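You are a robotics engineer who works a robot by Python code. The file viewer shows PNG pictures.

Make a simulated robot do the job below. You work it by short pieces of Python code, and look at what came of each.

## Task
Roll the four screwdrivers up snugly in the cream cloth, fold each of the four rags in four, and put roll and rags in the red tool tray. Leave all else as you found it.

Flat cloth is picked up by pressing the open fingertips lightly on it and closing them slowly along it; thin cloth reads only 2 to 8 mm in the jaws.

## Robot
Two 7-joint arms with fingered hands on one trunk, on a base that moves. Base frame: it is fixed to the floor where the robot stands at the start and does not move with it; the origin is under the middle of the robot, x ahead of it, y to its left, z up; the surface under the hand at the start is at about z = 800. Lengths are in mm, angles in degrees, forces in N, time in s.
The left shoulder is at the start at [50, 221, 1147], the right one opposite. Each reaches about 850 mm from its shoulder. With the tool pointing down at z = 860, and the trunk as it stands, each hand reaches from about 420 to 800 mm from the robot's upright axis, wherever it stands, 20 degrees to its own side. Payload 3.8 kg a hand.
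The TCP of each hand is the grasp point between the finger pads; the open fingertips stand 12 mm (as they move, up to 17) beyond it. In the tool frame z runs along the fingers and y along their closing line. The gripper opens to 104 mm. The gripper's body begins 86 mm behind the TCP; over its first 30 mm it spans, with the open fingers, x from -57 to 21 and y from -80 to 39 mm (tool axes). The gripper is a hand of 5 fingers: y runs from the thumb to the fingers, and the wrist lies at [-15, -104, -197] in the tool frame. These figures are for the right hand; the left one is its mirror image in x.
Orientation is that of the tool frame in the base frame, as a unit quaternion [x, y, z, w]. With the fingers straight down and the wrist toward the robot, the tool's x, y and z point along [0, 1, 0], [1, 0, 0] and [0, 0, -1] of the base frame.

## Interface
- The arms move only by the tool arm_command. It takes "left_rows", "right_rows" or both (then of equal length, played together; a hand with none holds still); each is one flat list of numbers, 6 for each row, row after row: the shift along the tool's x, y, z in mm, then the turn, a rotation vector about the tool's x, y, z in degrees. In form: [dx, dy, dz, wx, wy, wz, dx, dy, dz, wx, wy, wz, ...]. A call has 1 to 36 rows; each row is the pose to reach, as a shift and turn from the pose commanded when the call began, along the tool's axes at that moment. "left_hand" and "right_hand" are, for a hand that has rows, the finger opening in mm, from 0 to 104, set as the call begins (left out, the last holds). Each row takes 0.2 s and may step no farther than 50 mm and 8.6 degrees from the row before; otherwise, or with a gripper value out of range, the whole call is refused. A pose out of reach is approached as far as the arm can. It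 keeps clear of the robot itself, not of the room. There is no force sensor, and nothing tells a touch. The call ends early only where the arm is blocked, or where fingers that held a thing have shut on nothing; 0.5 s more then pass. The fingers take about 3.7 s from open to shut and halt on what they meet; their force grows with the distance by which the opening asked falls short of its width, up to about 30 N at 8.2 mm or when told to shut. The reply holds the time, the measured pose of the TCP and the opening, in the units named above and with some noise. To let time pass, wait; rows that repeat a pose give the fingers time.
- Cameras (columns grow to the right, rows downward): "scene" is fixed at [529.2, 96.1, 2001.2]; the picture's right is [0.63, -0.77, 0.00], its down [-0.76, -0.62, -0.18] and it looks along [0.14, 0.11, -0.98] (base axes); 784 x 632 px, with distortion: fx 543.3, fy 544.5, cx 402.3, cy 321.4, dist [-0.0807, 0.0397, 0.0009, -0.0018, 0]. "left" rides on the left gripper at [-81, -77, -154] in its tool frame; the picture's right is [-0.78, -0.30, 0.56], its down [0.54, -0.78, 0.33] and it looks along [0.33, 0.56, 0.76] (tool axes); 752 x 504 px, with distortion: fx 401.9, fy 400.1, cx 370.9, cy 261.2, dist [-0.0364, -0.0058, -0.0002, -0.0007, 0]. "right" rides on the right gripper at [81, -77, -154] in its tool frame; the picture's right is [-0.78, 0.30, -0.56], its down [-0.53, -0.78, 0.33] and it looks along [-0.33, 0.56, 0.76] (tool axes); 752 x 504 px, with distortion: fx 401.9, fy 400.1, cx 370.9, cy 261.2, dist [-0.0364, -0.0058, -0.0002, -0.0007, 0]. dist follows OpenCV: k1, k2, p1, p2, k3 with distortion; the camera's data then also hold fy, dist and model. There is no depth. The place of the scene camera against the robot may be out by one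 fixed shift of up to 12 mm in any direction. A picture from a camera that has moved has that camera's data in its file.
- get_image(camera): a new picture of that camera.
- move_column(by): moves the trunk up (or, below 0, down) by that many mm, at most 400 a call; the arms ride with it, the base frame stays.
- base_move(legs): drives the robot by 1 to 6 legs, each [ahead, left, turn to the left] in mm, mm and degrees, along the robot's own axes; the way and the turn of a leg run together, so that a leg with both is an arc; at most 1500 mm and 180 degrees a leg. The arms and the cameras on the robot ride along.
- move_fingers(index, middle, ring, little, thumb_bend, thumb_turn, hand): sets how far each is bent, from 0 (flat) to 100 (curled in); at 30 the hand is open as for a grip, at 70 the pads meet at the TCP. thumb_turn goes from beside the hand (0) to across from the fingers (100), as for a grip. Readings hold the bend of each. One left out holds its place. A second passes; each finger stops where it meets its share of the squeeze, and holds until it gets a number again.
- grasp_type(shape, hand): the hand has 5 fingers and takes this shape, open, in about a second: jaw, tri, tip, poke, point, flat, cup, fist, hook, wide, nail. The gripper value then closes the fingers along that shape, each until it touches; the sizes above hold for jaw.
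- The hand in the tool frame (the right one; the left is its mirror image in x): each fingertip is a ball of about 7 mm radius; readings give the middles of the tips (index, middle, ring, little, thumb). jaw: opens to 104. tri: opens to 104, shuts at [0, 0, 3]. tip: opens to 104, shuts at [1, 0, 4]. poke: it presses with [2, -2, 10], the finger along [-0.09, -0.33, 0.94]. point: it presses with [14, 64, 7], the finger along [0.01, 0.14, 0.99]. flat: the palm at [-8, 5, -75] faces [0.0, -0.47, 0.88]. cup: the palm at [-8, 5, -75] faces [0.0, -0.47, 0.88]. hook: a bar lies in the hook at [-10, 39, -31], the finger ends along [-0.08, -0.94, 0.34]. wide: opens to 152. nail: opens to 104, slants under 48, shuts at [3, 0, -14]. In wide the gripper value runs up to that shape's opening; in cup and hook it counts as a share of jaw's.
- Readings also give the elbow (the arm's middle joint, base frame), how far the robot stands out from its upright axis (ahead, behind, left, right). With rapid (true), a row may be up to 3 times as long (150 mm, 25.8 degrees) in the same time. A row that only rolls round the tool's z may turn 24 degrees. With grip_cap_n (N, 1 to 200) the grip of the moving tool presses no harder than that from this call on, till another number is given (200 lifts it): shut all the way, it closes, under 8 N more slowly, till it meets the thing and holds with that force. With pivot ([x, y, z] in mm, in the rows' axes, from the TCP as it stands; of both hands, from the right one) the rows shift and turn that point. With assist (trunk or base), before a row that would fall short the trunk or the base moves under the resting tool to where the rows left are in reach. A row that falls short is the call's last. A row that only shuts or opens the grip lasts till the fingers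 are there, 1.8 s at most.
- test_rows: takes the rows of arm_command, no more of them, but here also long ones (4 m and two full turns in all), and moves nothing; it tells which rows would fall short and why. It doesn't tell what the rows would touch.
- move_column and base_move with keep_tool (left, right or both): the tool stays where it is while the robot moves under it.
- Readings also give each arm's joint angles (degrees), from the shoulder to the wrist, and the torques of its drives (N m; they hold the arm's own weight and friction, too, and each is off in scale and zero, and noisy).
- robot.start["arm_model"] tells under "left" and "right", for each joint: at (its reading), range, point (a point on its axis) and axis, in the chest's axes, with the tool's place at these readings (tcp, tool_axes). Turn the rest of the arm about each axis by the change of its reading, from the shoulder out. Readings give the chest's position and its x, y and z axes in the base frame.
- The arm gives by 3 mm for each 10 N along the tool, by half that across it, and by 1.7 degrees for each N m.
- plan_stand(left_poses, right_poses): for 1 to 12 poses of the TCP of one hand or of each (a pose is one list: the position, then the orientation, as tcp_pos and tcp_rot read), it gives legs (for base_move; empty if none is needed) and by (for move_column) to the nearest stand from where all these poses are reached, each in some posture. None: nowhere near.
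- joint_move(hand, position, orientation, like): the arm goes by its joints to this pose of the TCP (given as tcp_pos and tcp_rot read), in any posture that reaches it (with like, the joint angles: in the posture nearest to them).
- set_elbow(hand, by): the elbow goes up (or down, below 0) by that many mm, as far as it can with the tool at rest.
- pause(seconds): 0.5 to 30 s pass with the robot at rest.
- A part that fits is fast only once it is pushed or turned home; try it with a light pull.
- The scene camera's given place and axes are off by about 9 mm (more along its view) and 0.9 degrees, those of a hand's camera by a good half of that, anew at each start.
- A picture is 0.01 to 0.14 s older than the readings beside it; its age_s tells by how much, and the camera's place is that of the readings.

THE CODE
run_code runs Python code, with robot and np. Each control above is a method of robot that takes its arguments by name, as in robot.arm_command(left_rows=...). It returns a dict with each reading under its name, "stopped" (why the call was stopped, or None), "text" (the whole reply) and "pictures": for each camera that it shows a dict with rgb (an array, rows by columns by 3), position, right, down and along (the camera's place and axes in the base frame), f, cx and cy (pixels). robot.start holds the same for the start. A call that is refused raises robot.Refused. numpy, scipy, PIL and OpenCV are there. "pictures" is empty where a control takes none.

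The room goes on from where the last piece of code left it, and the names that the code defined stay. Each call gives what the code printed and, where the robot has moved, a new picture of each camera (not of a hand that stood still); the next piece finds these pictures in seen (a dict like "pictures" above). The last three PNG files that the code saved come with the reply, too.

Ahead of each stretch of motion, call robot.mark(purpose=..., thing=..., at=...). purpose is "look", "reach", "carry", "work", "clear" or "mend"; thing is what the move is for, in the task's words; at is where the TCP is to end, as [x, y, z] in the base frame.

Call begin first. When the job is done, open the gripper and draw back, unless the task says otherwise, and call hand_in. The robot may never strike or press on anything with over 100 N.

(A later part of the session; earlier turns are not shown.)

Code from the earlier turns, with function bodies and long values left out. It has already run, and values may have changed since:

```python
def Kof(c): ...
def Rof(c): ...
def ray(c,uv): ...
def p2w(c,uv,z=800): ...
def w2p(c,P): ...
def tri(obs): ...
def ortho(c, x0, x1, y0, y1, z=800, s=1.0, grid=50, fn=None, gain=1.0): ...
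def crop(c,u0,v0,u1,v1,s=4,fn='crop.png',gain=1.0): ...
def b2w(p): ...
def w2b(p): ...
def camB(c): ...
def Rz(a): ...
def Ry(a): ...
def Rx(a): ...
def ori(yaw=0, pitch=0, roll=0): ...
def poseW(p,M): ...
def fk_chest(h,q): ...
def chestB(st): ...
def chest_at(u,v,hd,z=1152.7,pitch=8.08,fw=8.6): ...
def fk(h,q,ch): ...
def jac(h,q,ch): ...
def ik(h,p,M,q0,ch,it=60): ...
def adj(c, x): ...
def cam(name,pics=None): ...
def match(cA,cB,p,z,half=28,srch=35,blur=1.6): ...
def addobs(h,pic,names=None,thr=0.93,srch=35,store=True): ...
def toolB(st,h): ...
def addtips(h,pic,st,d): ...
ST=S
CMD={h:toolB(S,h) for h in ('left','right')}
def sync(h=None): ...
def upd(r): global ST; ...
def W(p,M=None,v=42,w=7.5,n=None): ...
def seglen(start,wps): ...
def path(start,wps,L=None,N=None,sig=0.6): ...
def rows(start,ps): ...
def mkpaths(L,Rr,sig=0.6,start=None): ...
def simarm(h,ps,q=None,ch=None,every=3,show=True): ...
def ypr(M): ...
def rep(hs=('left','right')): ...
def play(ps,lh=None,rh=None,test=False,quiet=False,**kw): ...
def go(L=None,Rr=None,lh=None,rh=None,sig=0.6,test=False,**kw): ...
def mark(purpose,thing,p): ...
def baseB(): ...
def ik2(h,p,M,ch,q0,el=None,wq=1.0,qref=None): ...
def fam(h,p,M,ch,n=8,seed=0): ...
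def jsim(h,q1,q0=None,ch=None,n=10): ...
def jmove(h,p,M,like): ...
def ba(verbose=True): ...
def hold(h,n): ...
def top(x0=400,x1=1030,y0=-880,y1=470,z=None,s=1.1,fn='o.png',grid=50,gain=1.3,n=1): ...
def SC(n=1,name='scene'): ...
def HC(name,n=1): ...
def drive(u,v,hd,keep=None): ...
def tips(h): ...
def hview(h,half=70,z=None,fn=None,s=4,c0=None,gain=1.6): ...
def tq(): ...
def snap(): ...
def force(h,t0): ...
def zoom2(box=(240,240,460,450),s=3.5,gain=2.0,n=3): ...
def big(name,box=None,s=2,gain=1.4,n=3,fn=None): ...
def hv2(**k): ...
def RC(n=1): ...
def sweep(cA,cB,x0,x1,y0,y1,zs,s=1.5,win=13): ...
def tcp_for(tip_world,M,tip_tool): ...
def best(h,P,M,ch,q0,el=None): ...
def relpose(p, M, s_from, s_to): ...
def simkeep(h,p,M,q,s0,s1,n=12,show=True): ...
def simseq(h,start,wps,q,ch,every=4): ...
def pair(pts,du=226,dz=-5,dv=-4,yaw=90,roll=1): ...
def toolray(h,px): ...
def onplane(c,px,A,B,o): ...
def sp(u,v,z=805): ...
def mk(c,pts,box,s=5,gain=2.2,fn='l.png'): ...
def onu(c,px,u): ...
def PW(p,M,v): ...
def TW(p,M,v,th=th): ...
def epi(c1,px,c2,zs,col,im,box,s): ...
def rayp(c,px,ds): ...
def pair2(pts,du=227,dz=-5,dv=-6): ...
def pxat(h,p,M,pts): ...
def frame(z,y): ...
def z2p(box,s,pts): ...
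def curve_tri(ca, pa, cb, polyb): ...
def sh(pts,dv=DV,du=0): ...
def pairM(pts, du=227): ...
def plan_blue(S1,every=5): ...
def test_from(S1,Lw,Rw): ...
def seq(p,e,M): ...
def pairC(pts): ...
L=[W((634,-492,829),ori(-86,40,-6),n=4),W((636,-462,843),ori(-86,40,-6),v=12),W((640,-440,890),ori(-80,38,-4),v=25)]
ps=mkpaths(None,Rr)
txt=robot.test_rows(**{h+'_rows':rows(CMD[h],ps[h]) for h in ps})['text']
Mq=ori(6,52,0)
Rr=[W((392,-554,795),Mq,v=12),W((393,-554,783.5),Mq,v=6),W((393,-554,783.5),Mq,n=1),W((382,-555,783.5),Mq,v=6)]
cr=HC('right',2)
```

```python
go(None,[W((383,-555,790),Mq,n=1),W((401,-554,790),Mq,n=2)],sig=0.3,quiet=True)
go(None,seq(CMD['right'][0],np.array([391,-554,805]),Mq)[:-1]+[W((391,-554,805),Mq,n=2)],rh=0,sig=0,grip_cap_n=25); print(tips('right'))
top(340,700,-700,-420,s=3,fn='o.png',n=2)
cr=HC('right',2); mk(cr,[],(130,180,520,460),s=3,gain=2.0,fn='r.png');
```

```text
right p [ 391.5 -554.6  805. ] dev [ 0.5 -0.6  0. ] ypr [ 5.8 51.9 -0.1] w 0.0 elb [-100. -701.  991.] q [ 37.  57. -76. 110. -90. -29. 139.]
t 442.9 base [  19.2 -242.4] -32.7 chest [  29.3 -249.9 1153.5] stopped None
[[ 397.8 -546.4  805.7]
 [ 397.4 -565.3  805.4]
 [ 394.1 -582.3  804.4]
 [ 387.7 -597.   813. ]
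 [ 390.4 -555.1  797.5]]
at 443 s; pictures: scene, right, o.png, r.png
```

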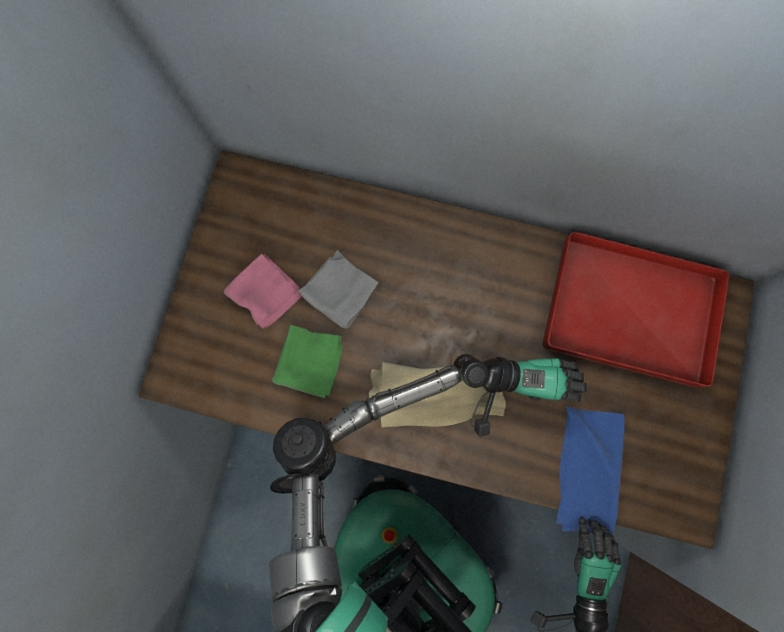

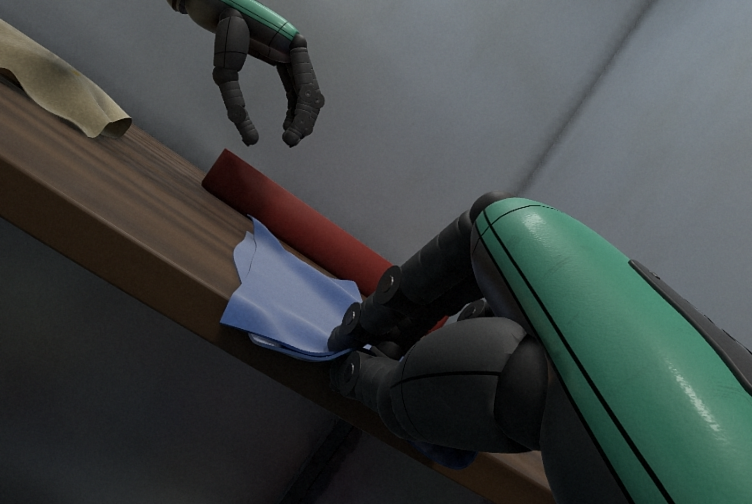

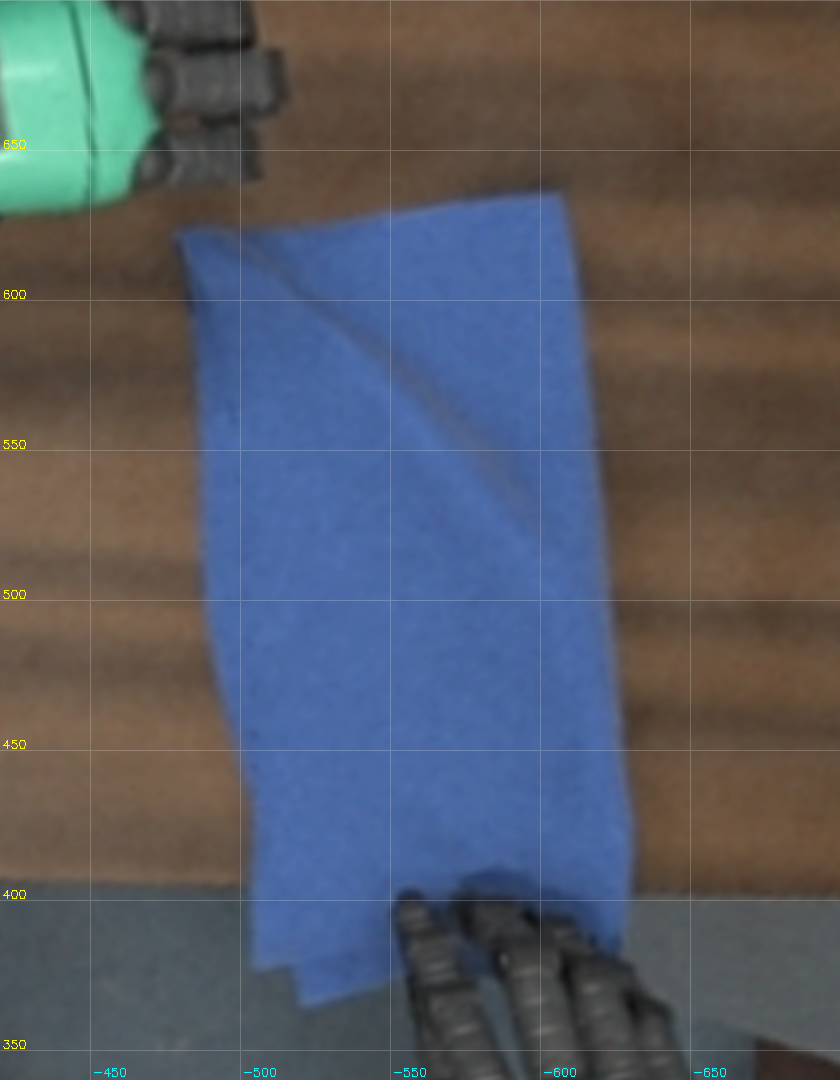

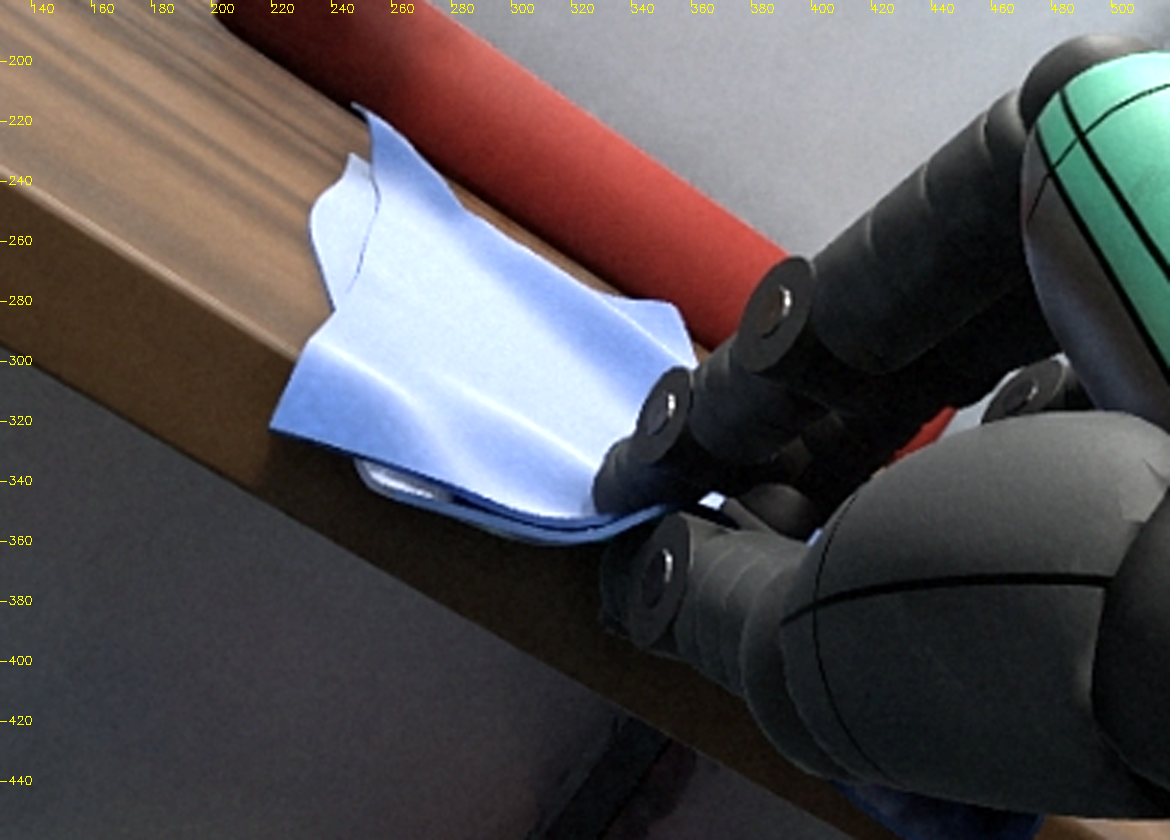

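```python
offR=np.array([5,35,-7])
R1=[W((401,-553,840),ori(5,41,0),v=16),W((440,-550,887),ori(5,25,0),v=22),W((490,-546,905),ori(5,10,0),v=22)]
R2=[TW((562,-537,885),ori(5,-4,0),24,offR),TW((590,-534,853),ori(5,-16,0),20,offR),TW((587,-534,833),ori(5,-16,0),10,offR)]
ps=mkpaths(None,R1+R2); txt=robot.test_rows(**{h+'_rows':rows(CMD[h],ps[h]) for h in ps})['text']; print(txt.split('\n')[0])
simarm('right',ps['right'],every=2)
if 'every row' in txt:
    mark('work','blue rag',R1[-1]['p'])
    go(None,R1)
    r=upd(robot.move_fingers(index=46,middle=46,ring=38,little=38,hand='right'))
    print(np.array(ST['right_fingertips']))
    top(380,700,-700,-420,s=3,fn='o.png',n=2); big('left',s=1.3,gain=2,fn='l.png')
```

```text
every row is in reach
right 0 [ 393.4 -553.8  813.2] q [ 38.  57. -74. 113. -81. -26. 132.] err 0.0 0.0 elb [-101. -703.  995.] wr [ 178. -591.  862.]
right 2 [ 404.  -552.8  841.7] q [ 50.  59. -79. 120. -37. -24.  97.] err 0.1 0.0 elb [ -85. -721. 1022.] wr [ 199. -586.  925.]
right 4 [ 428.9 -550.9  873.2] q [ 76.  56. -94. 121.   3. -30.  74.] err 0.0 0.0 elb [ -35. -740. 1074.] wr [ 243. -582.  993.]
right 6 [ 462.5 -548.2  895. ] q [  95.   46. -103.  113.   35.  -35.   59.] err 0.0 0.0 elb [  27. -738. 1128.] wr [ 303. -577. 1050.]
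right 8 [ 501.  -545.8  896.7] q [ 105.   32. -109.   97.   65.  -38.   43.] err 0.0 0.0 elb [  92. -709. 1169.] wr [ 379. -572. 1082.]
right 10 [ 535.5 -544.1  872.9] q [ 103.   16. -108.   73.   88.  -47.   23.] err 0.1 0.0 elb [ 154. -660. 1162.] wr [ 460. -566. 1082.]
right 12 [ 553.4 -542.1  850.1] q [  98.    5. -107.   54.   96.  -56.   11.] err 0.0 0.0 elb [ 191. -614. 1139.] wr [ 508. -561. 1068.]
right 14 [ 552.  -542.1  835.9] q [  97.    4. -107.   53.   95.  -55.   11.] err 0.0 0.0 elb [ 191. -612. 1132.] wr [ 507. -561. 1054.]
right p [ 490.  -546.9  905.9] dev [-0.  -0.9  0.9] ypr [ 5.1 10.1  0.1] w 0.0 elb [  71. -720. 1168.] q [ 104.   36. -108.  103.   57.  -36.   49.]
t 445.3 base [  19.1 -242.3] -32.7 chest [  29.1 -249.6 1154.4] stopped None
[[  6.   44.7   5. ]
 [-10.2  36.8   3.6]
 [-26.8  36.2   1.8]
 [-43.2  44.6 -13.4]
 [  4.3  30.8 -15.3]]
at 447 s; pictures: scene, right, o.png, l.png
```

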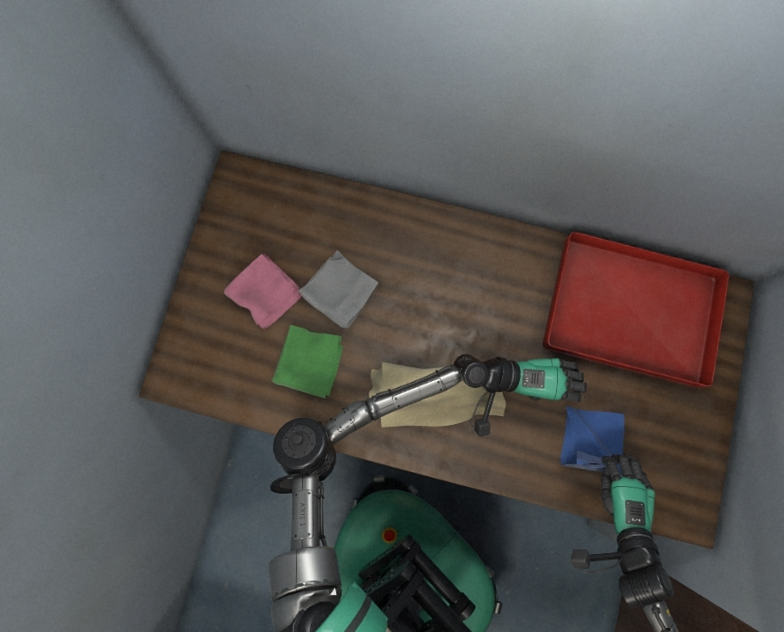

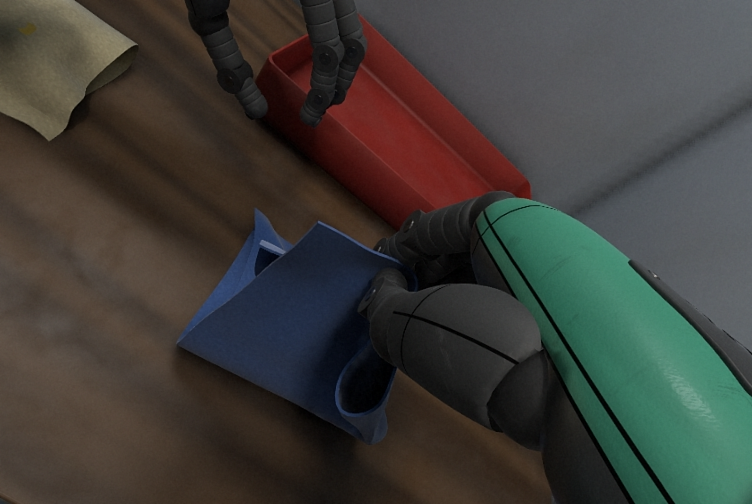

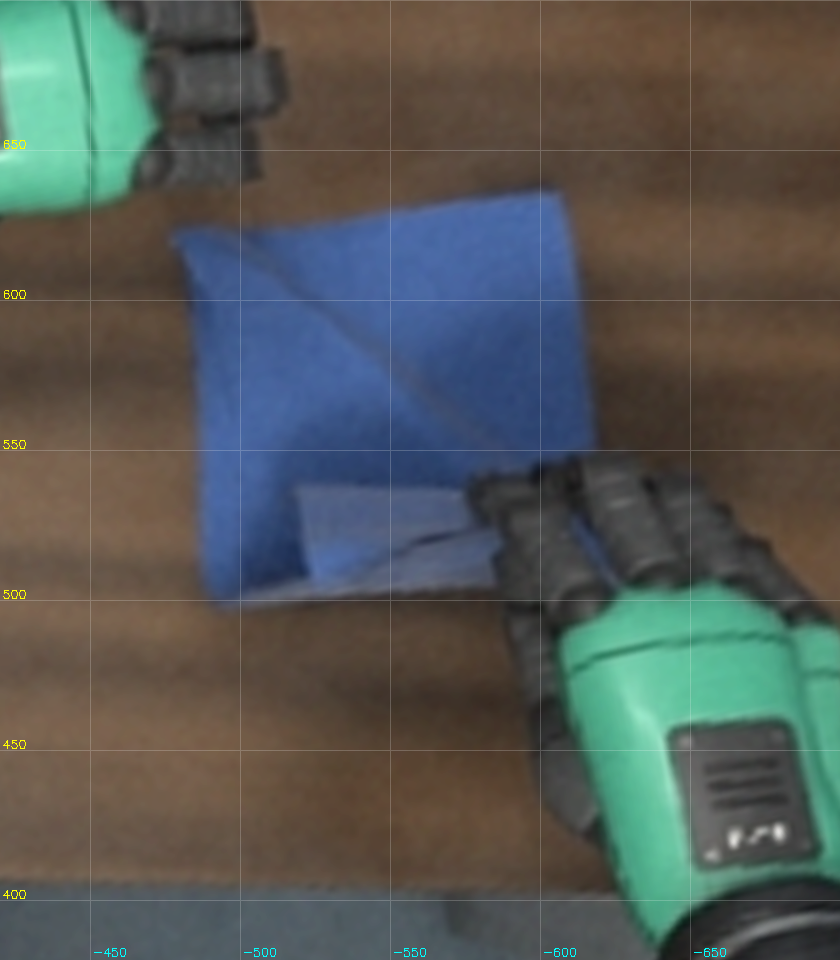

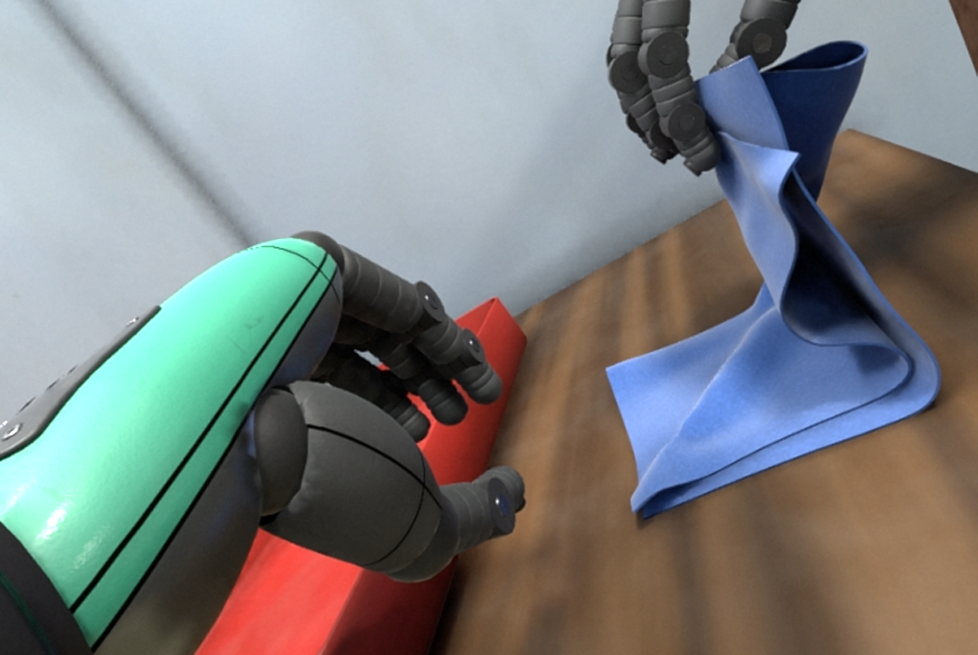

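```python
offR=np.array([5,39,-8])
R2=[TW((564,-537,886),ori(5,-4,0),24,offR),TW((593,-534,852),ori(5,-16,0),18,offR)]
mark('work','blue rag',R2[-1]['p'])
go(None,R2)
top(440,700,-700,-420,s=3.3,fn='o.png',n=2); big('left',box=(376,100,752,504),s=2.4,gain=2,fn='l.png'); big('right',s=1.3,gain=2,fn='r.png')
```

```text
right p [ 553.7 -542.   855.6] dev [-0.1  0.5  0.5] ypr [  5.1 -16.    0.4] w 7.0 elb [ 190. -613. 1139.] q [  97.    5. -105.   53.   95.  -57.   11.]
t 449.2 base [  19.2 -242.4] -32.7 chest [  29.3 -249.5 1154.4] stopped None
at 449 s; pictures: scene, right, o.png, l.png, r.png
```

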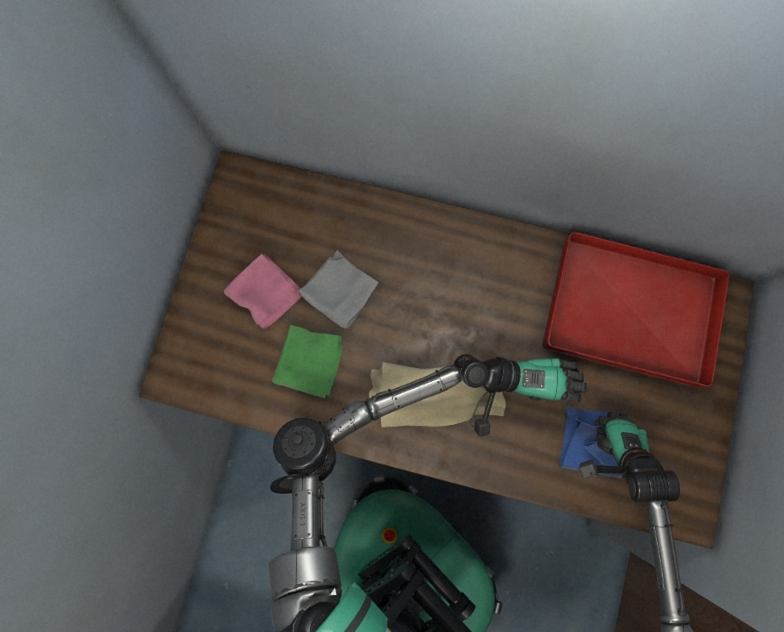

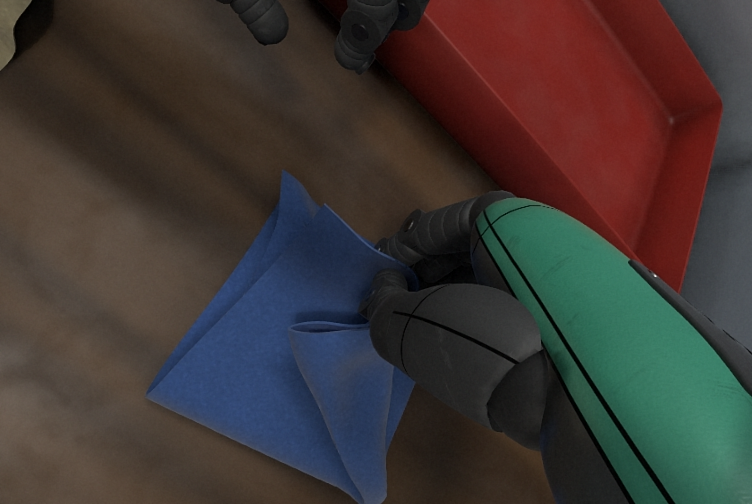

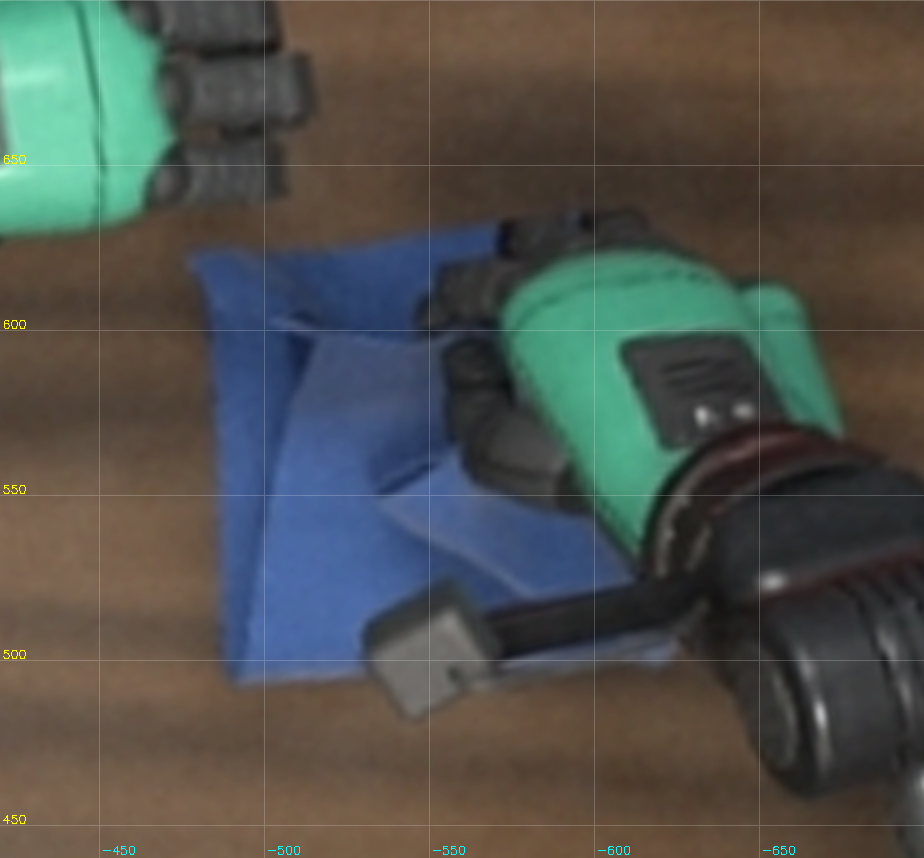

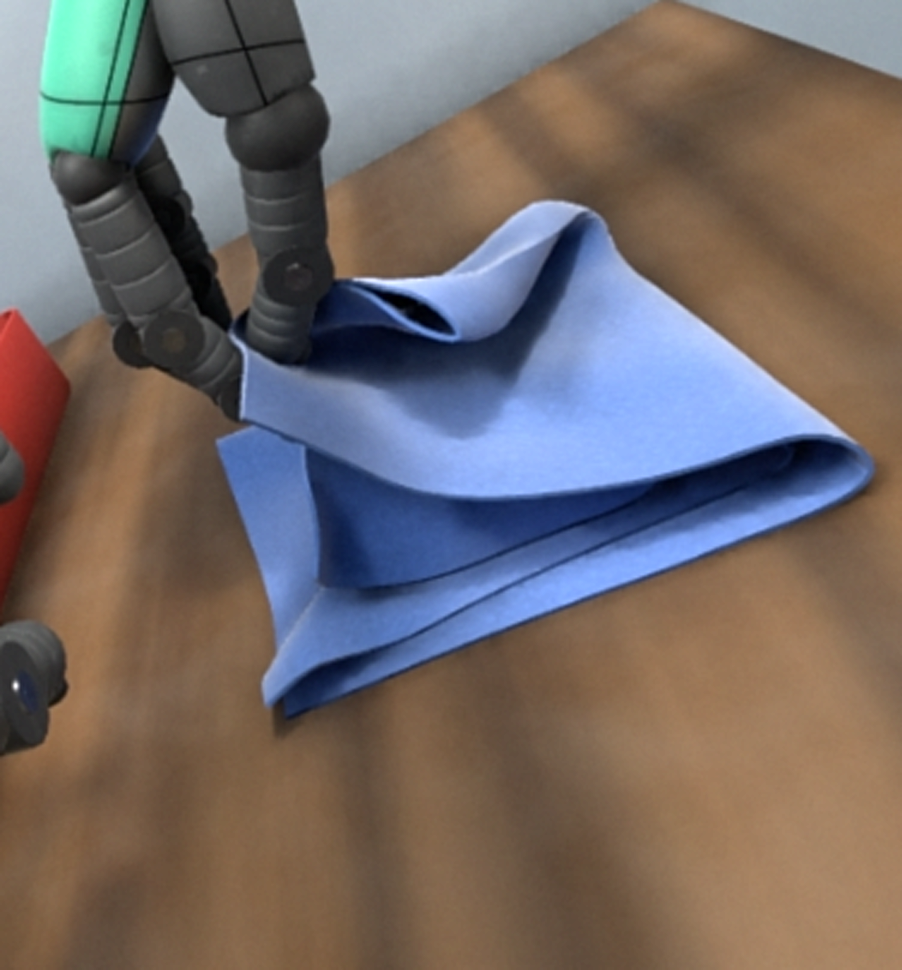

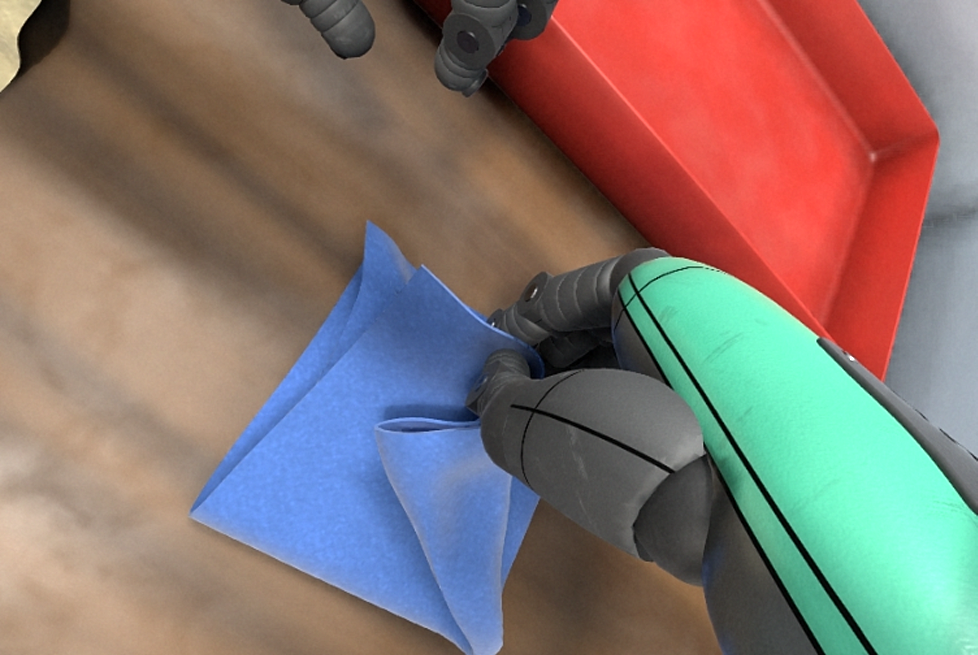

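```python
go(None,[TW((598,-530,832),ori(5,-16,0),10,offR)],quiet=True)
p,M=CMD['right']
mark('clear','blue rag',p+[22,14,10])
go(None,[W(p+[2,4,2],M,n=2),W(p+[22,14,10],M,n=4)],rh=70,sig=0)
print(tips('right'))
top(440,700,-700,-420,s=3.3,fn='o.png',n=2); big('left',box=(376,100,752,504),s=2.4,gain=2,fn='l.png'); big('right',s=1.3,gain=2,fn='r.png')
```

```text
right p [ 580.5 -523.8  845.1] dev [-0.4  0.6  0. ] ypr [  5.1 -15.9   0.2] w 69.0 elb [ 212. -569. 1121.] q [  94.   -5. -102.   38.   95.  -58.    5.]
t 452.1 base [  19.2 -242.4] -32.7 chest [  29.2 -249.6 1154.4] stopped None
[[ 618.6 -514.8  829.9]
 [ 620.4 -531.6  829.4]
 [ 622.7 -548.8  832.9]
 [ 629.3 -562.2  846.1]
 [ 538.7 -527.5  854.2]]
at 452 s; pictures: scene, right, o.png, l.png, r.png
```

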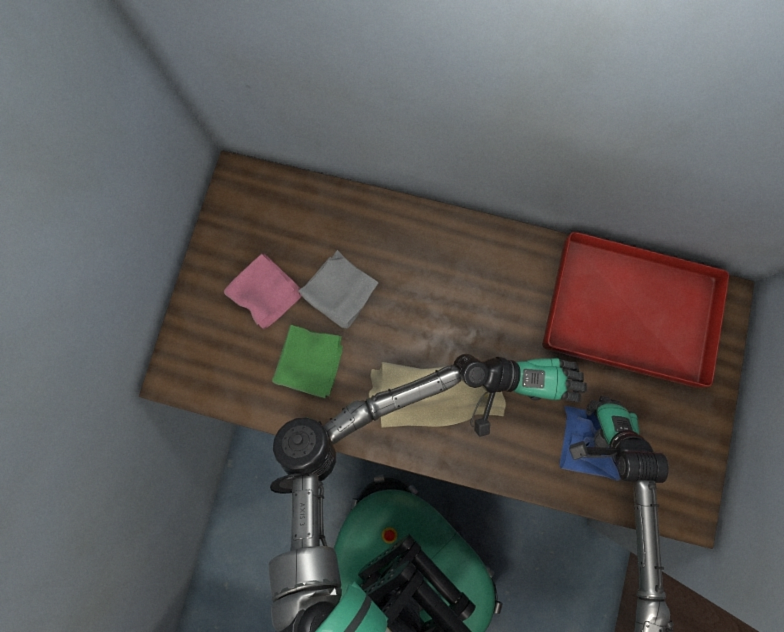

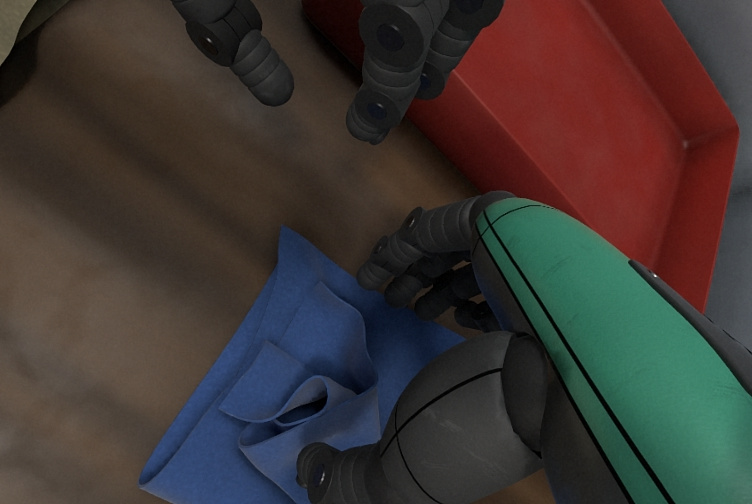

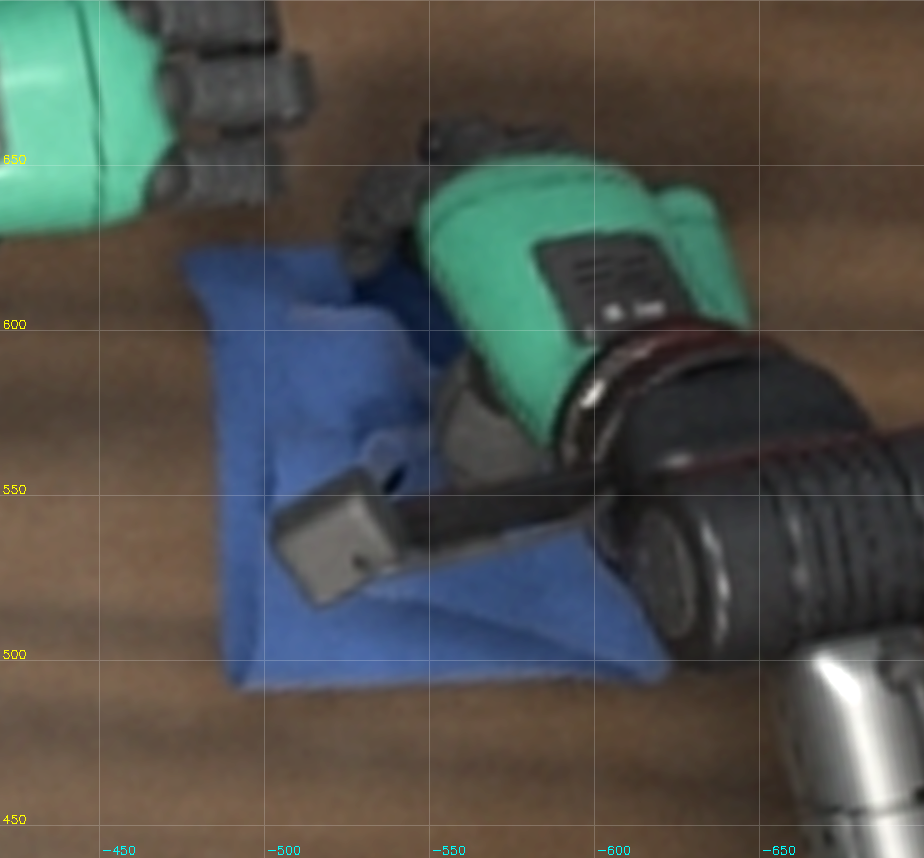

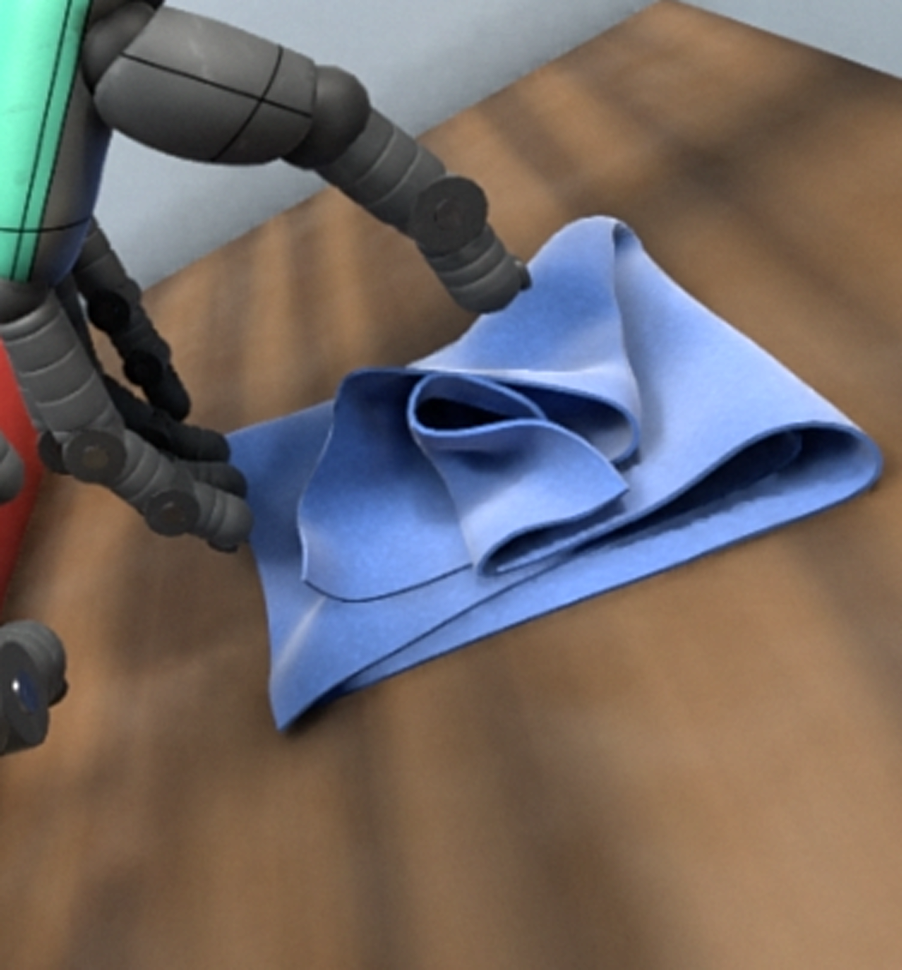

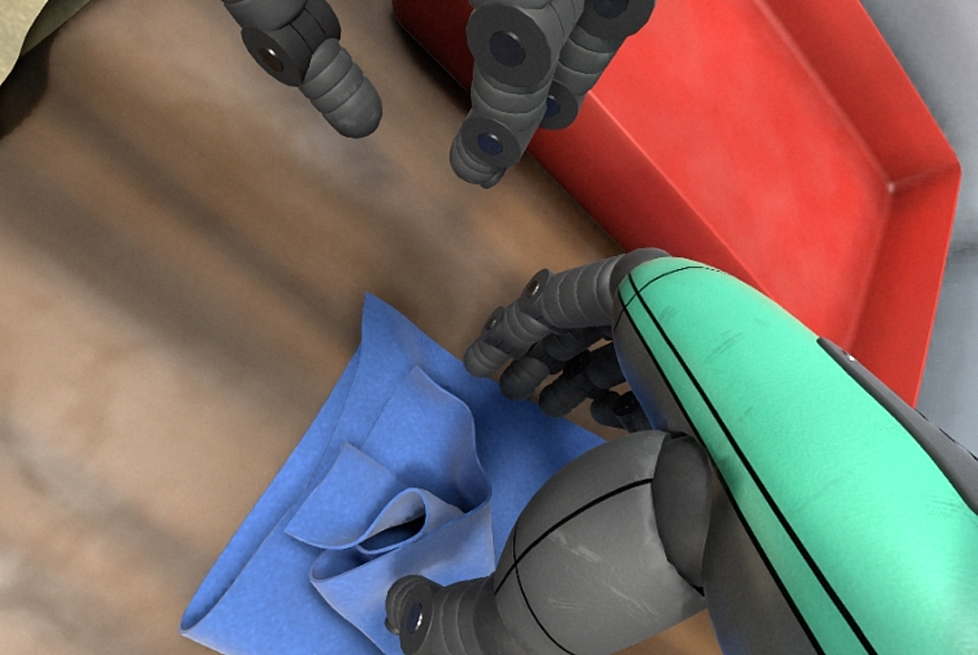

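```python
cl=HC('left',2); cr=HC('right',2); cs=HC('scene',2)
def lz(x,y): return np.array([x/2.4+376,y/2.4+100])
for nm,a,b in [('far-left low corner',(283,225),lz(278,730)),('near-left fold',(139,484),lz(880,460)),('T',(240,440),lz(637,445)),('O corner',(220,409),lz(626,490)),('O fold left',(267,342),lz(476,568)),('I corner',(321,282),lz(303,580)),('loop',(318,377),lz(415,420)),('I hump',(377,385),lz(350,372))]:
    P,e=tri([(cr,np.array(a,float)),(cl,b)]); print(nm,P,e)
mk(cr,[],(120,210,480,504),s=3.2,gain=2.4,fn='r.png'); mk(cl,[],(460,170,752,420),s=4,gain=2.2,fn='l.png');
```

```text
far-left low corner [ 622.4 -467.3  803.9] [array([ 1.9, -3.1]), array([ 3.5, -0.6])]
near-left fold [ 490.2 -485.1  804.9] [array([ 3.3, -4.9]), array([ 4.4, -2.7])]
T [ 525.6 -510.1  811.2] [array([ 2.7, -4.8]), array([ 4. , -2.2])]
O corner [ 532.8 -493.7  813.4] [array([ 2.9, -4.7]), array([ 4.2, -2.1])]
O fold left [ 568.7 -495.7  805.7] [array([ 2.3, -3.9]), array([ 3.8, -1.4])]
I corner [ 606.4 -498.2  818.1] [array([ 2. , -3.5]), array([ 3.4, -0.9])]
loop [ 565.9 -516.4  836.8] [array([ 2.3, -4.1]), array([ 3.3, -1.5])]
I hump [ 576.5 -540.1  844. ] [array([ 1.9, -3.6]), array([ 2.7, -1.1])]
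at 452 s; pictures: r.png, l.png
```

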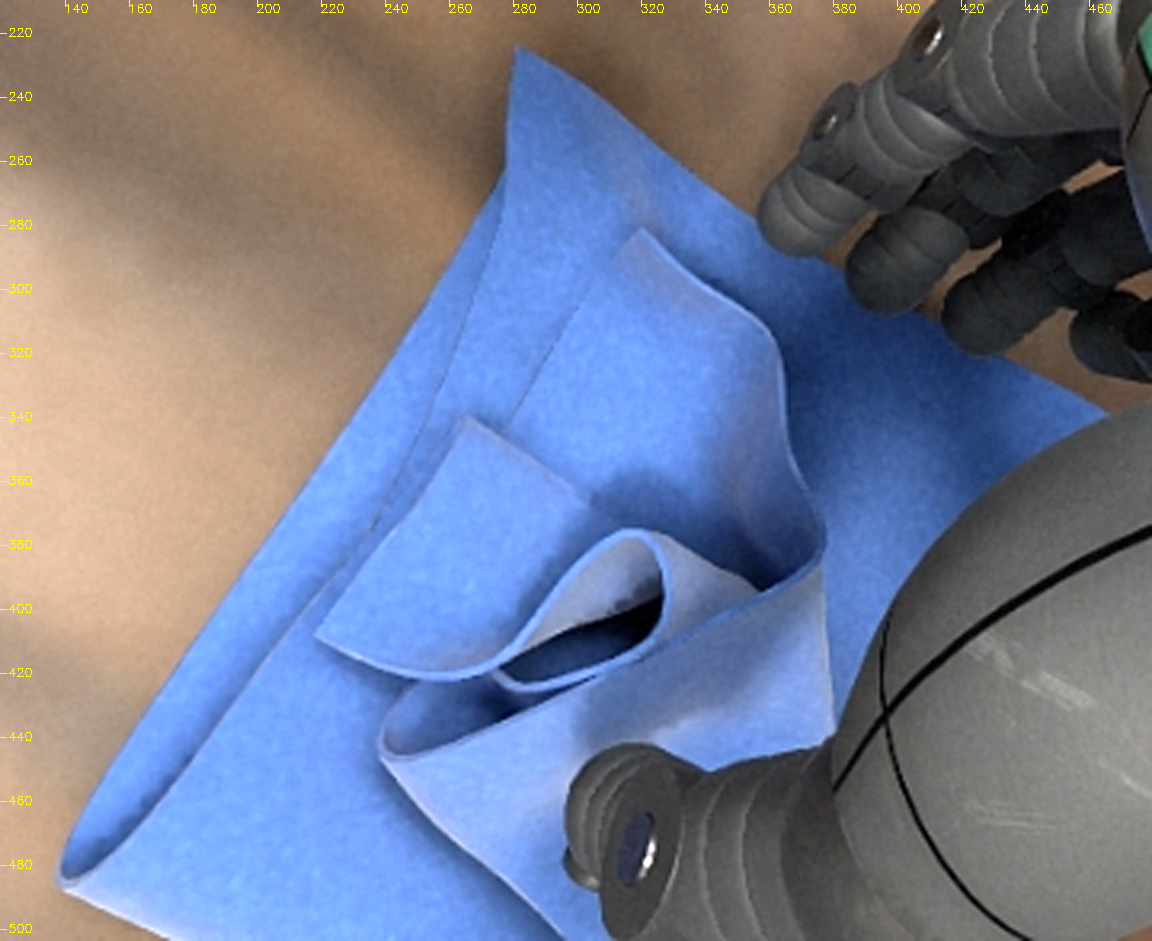

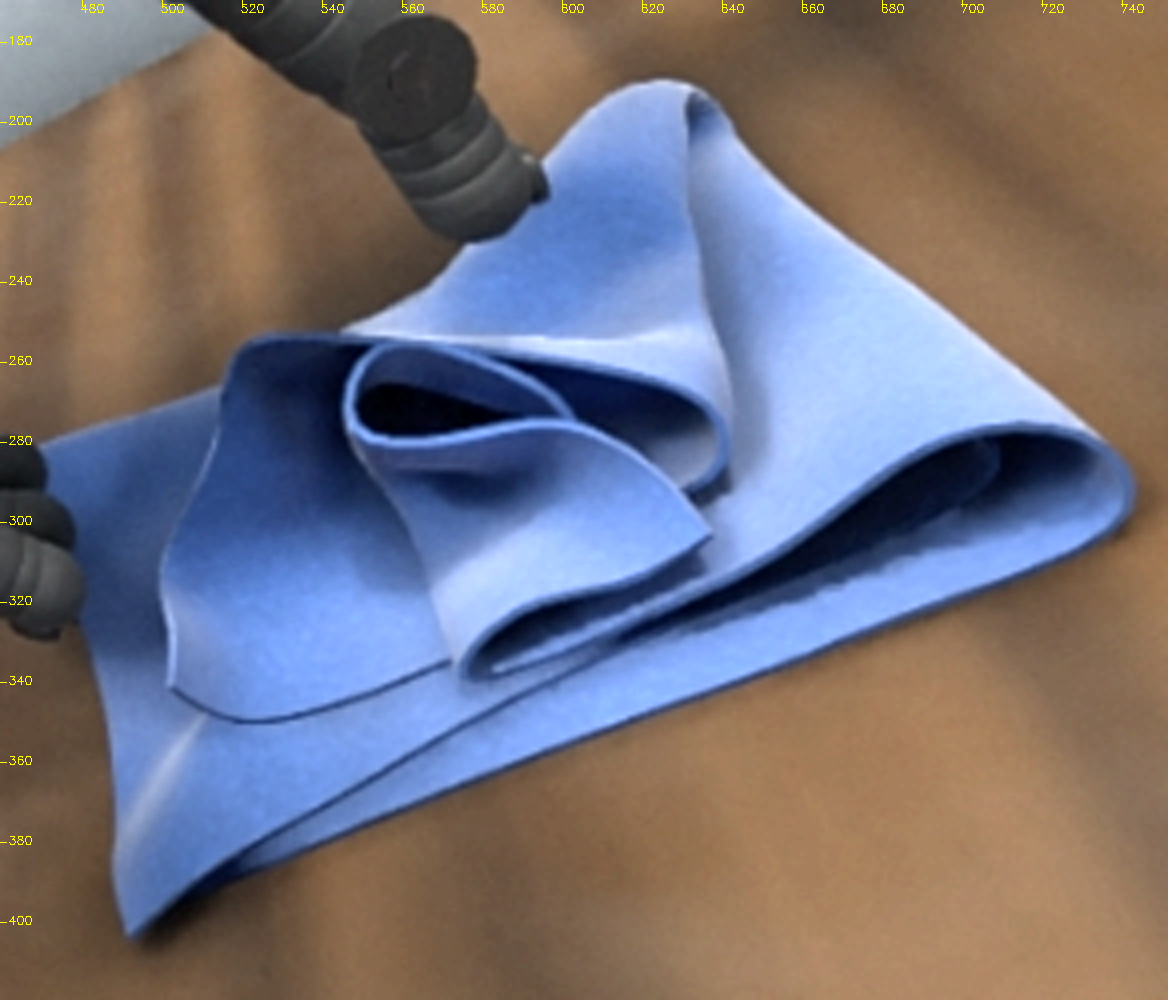

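```python
thr=np.array(ST['right_fingertips'])[4]; print(thr)
Rr=[TW((520,-522,856),ori(0,8,0),22,thr),TW((505,-519,836),ori(-8,26,0),16,thr),TW((511,-522,819),ori(-10,28,0),9,thr),TW((548,-542,816),ori(-12,28,0),12,thr),TW((590,-578,817),ori(-14,26,0),15,thr),TW((620,-604,821),ori(-14,24,0),15,thr),TW((622,-606,850),ori(-12,24,0),18,thr),TW((560,-545,880),ori(-5,24,0),35,thr)]
ps=mkpaths(None,Rr); txt=robot.test_rows(**{h+'_rows':rows(CMD[h],ps[h]) for h in ps})['text']; print(len(ps['right']),txt.split('\n')[0])
simarm('right',ps['right'],every=4)
if 'every row' in txt:
    mark('mend','blue rag corner',Rr[5]['p'])
    go(None,Rr[:-1])
    top(440,700,-700,-420,s=3.3,fn='o.png',n=2); big('left',box=(376,100,752,504),s=2.4,gain=2,fn='l.png')
```

```text
[  0.1 -42.9   2.7]
24 every row is in reach
right 0 [ 577.8 -524.   848.3] q [  96.    1. -104.   49.   92.  -53.   13.] err 0.1 0.0 elb [ 200. -597. 1130.] wr [ 518. -543. 1063.]
right 4 [ 554.  -523.   861.6] q [ 100.   22. -113.   90.   36.  -36.   75.] err 0.2 0.0 elb [ 135. -679. 1147.] wr [ 401. -529. 1025.]
right 8 [ 551.8 -531.1  841.8] q [  87.   25. -108.   94.    3.  -46.   95.] err 0.2 0.0 elb [ 115. -686. 1090.] wr [ 367. -513.  967.]
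right 12 [ 591.6 -556.7  838.5] q [  88.   20. -107.   82.    7.  -41.   94.] err 0.0 0.0 elb [ 136. -669. 1089.] wr [ 409. -532.  965.]
right 16 [ 635.  -594.6  839. ] q [  89.   13. -109.   65.   18.  -31.   88.] err 0.0 0.0 elb [ 162. -644. 1096.] wr [ 458. -566.  972.]
right 20 [ 649.8 -604.   872.5] q [  95.   11. -112.   61.   33.  -25.   78.] err 0.0 0.0 elb [ 171. -640. 1124.] wr [ 475. -585. 1010.]
right 23 [ 597.9 -548.4  899.9] q [ 100.   21. -111.   84.   27.  -33.   82.] err 0.0 0.0 elb [ 138. -675. 1147.] wr [ 422. -548. 1038.]
right p [ 658.9 -613.4  870.1] dev [-0.3  0.6  0.2] ypr [-12.   24.    0.2] w 69.0 elb [ 174. -633. 1110.] q [  92.   10. -108.   56.   35.  -25.   71.]
t 456.6 base [  19.2 -242.4] -32.7 chest [  29.  -249.6 1154.3] stopped None
at 457 s; pictures: scene, right, o.png, l.png
```

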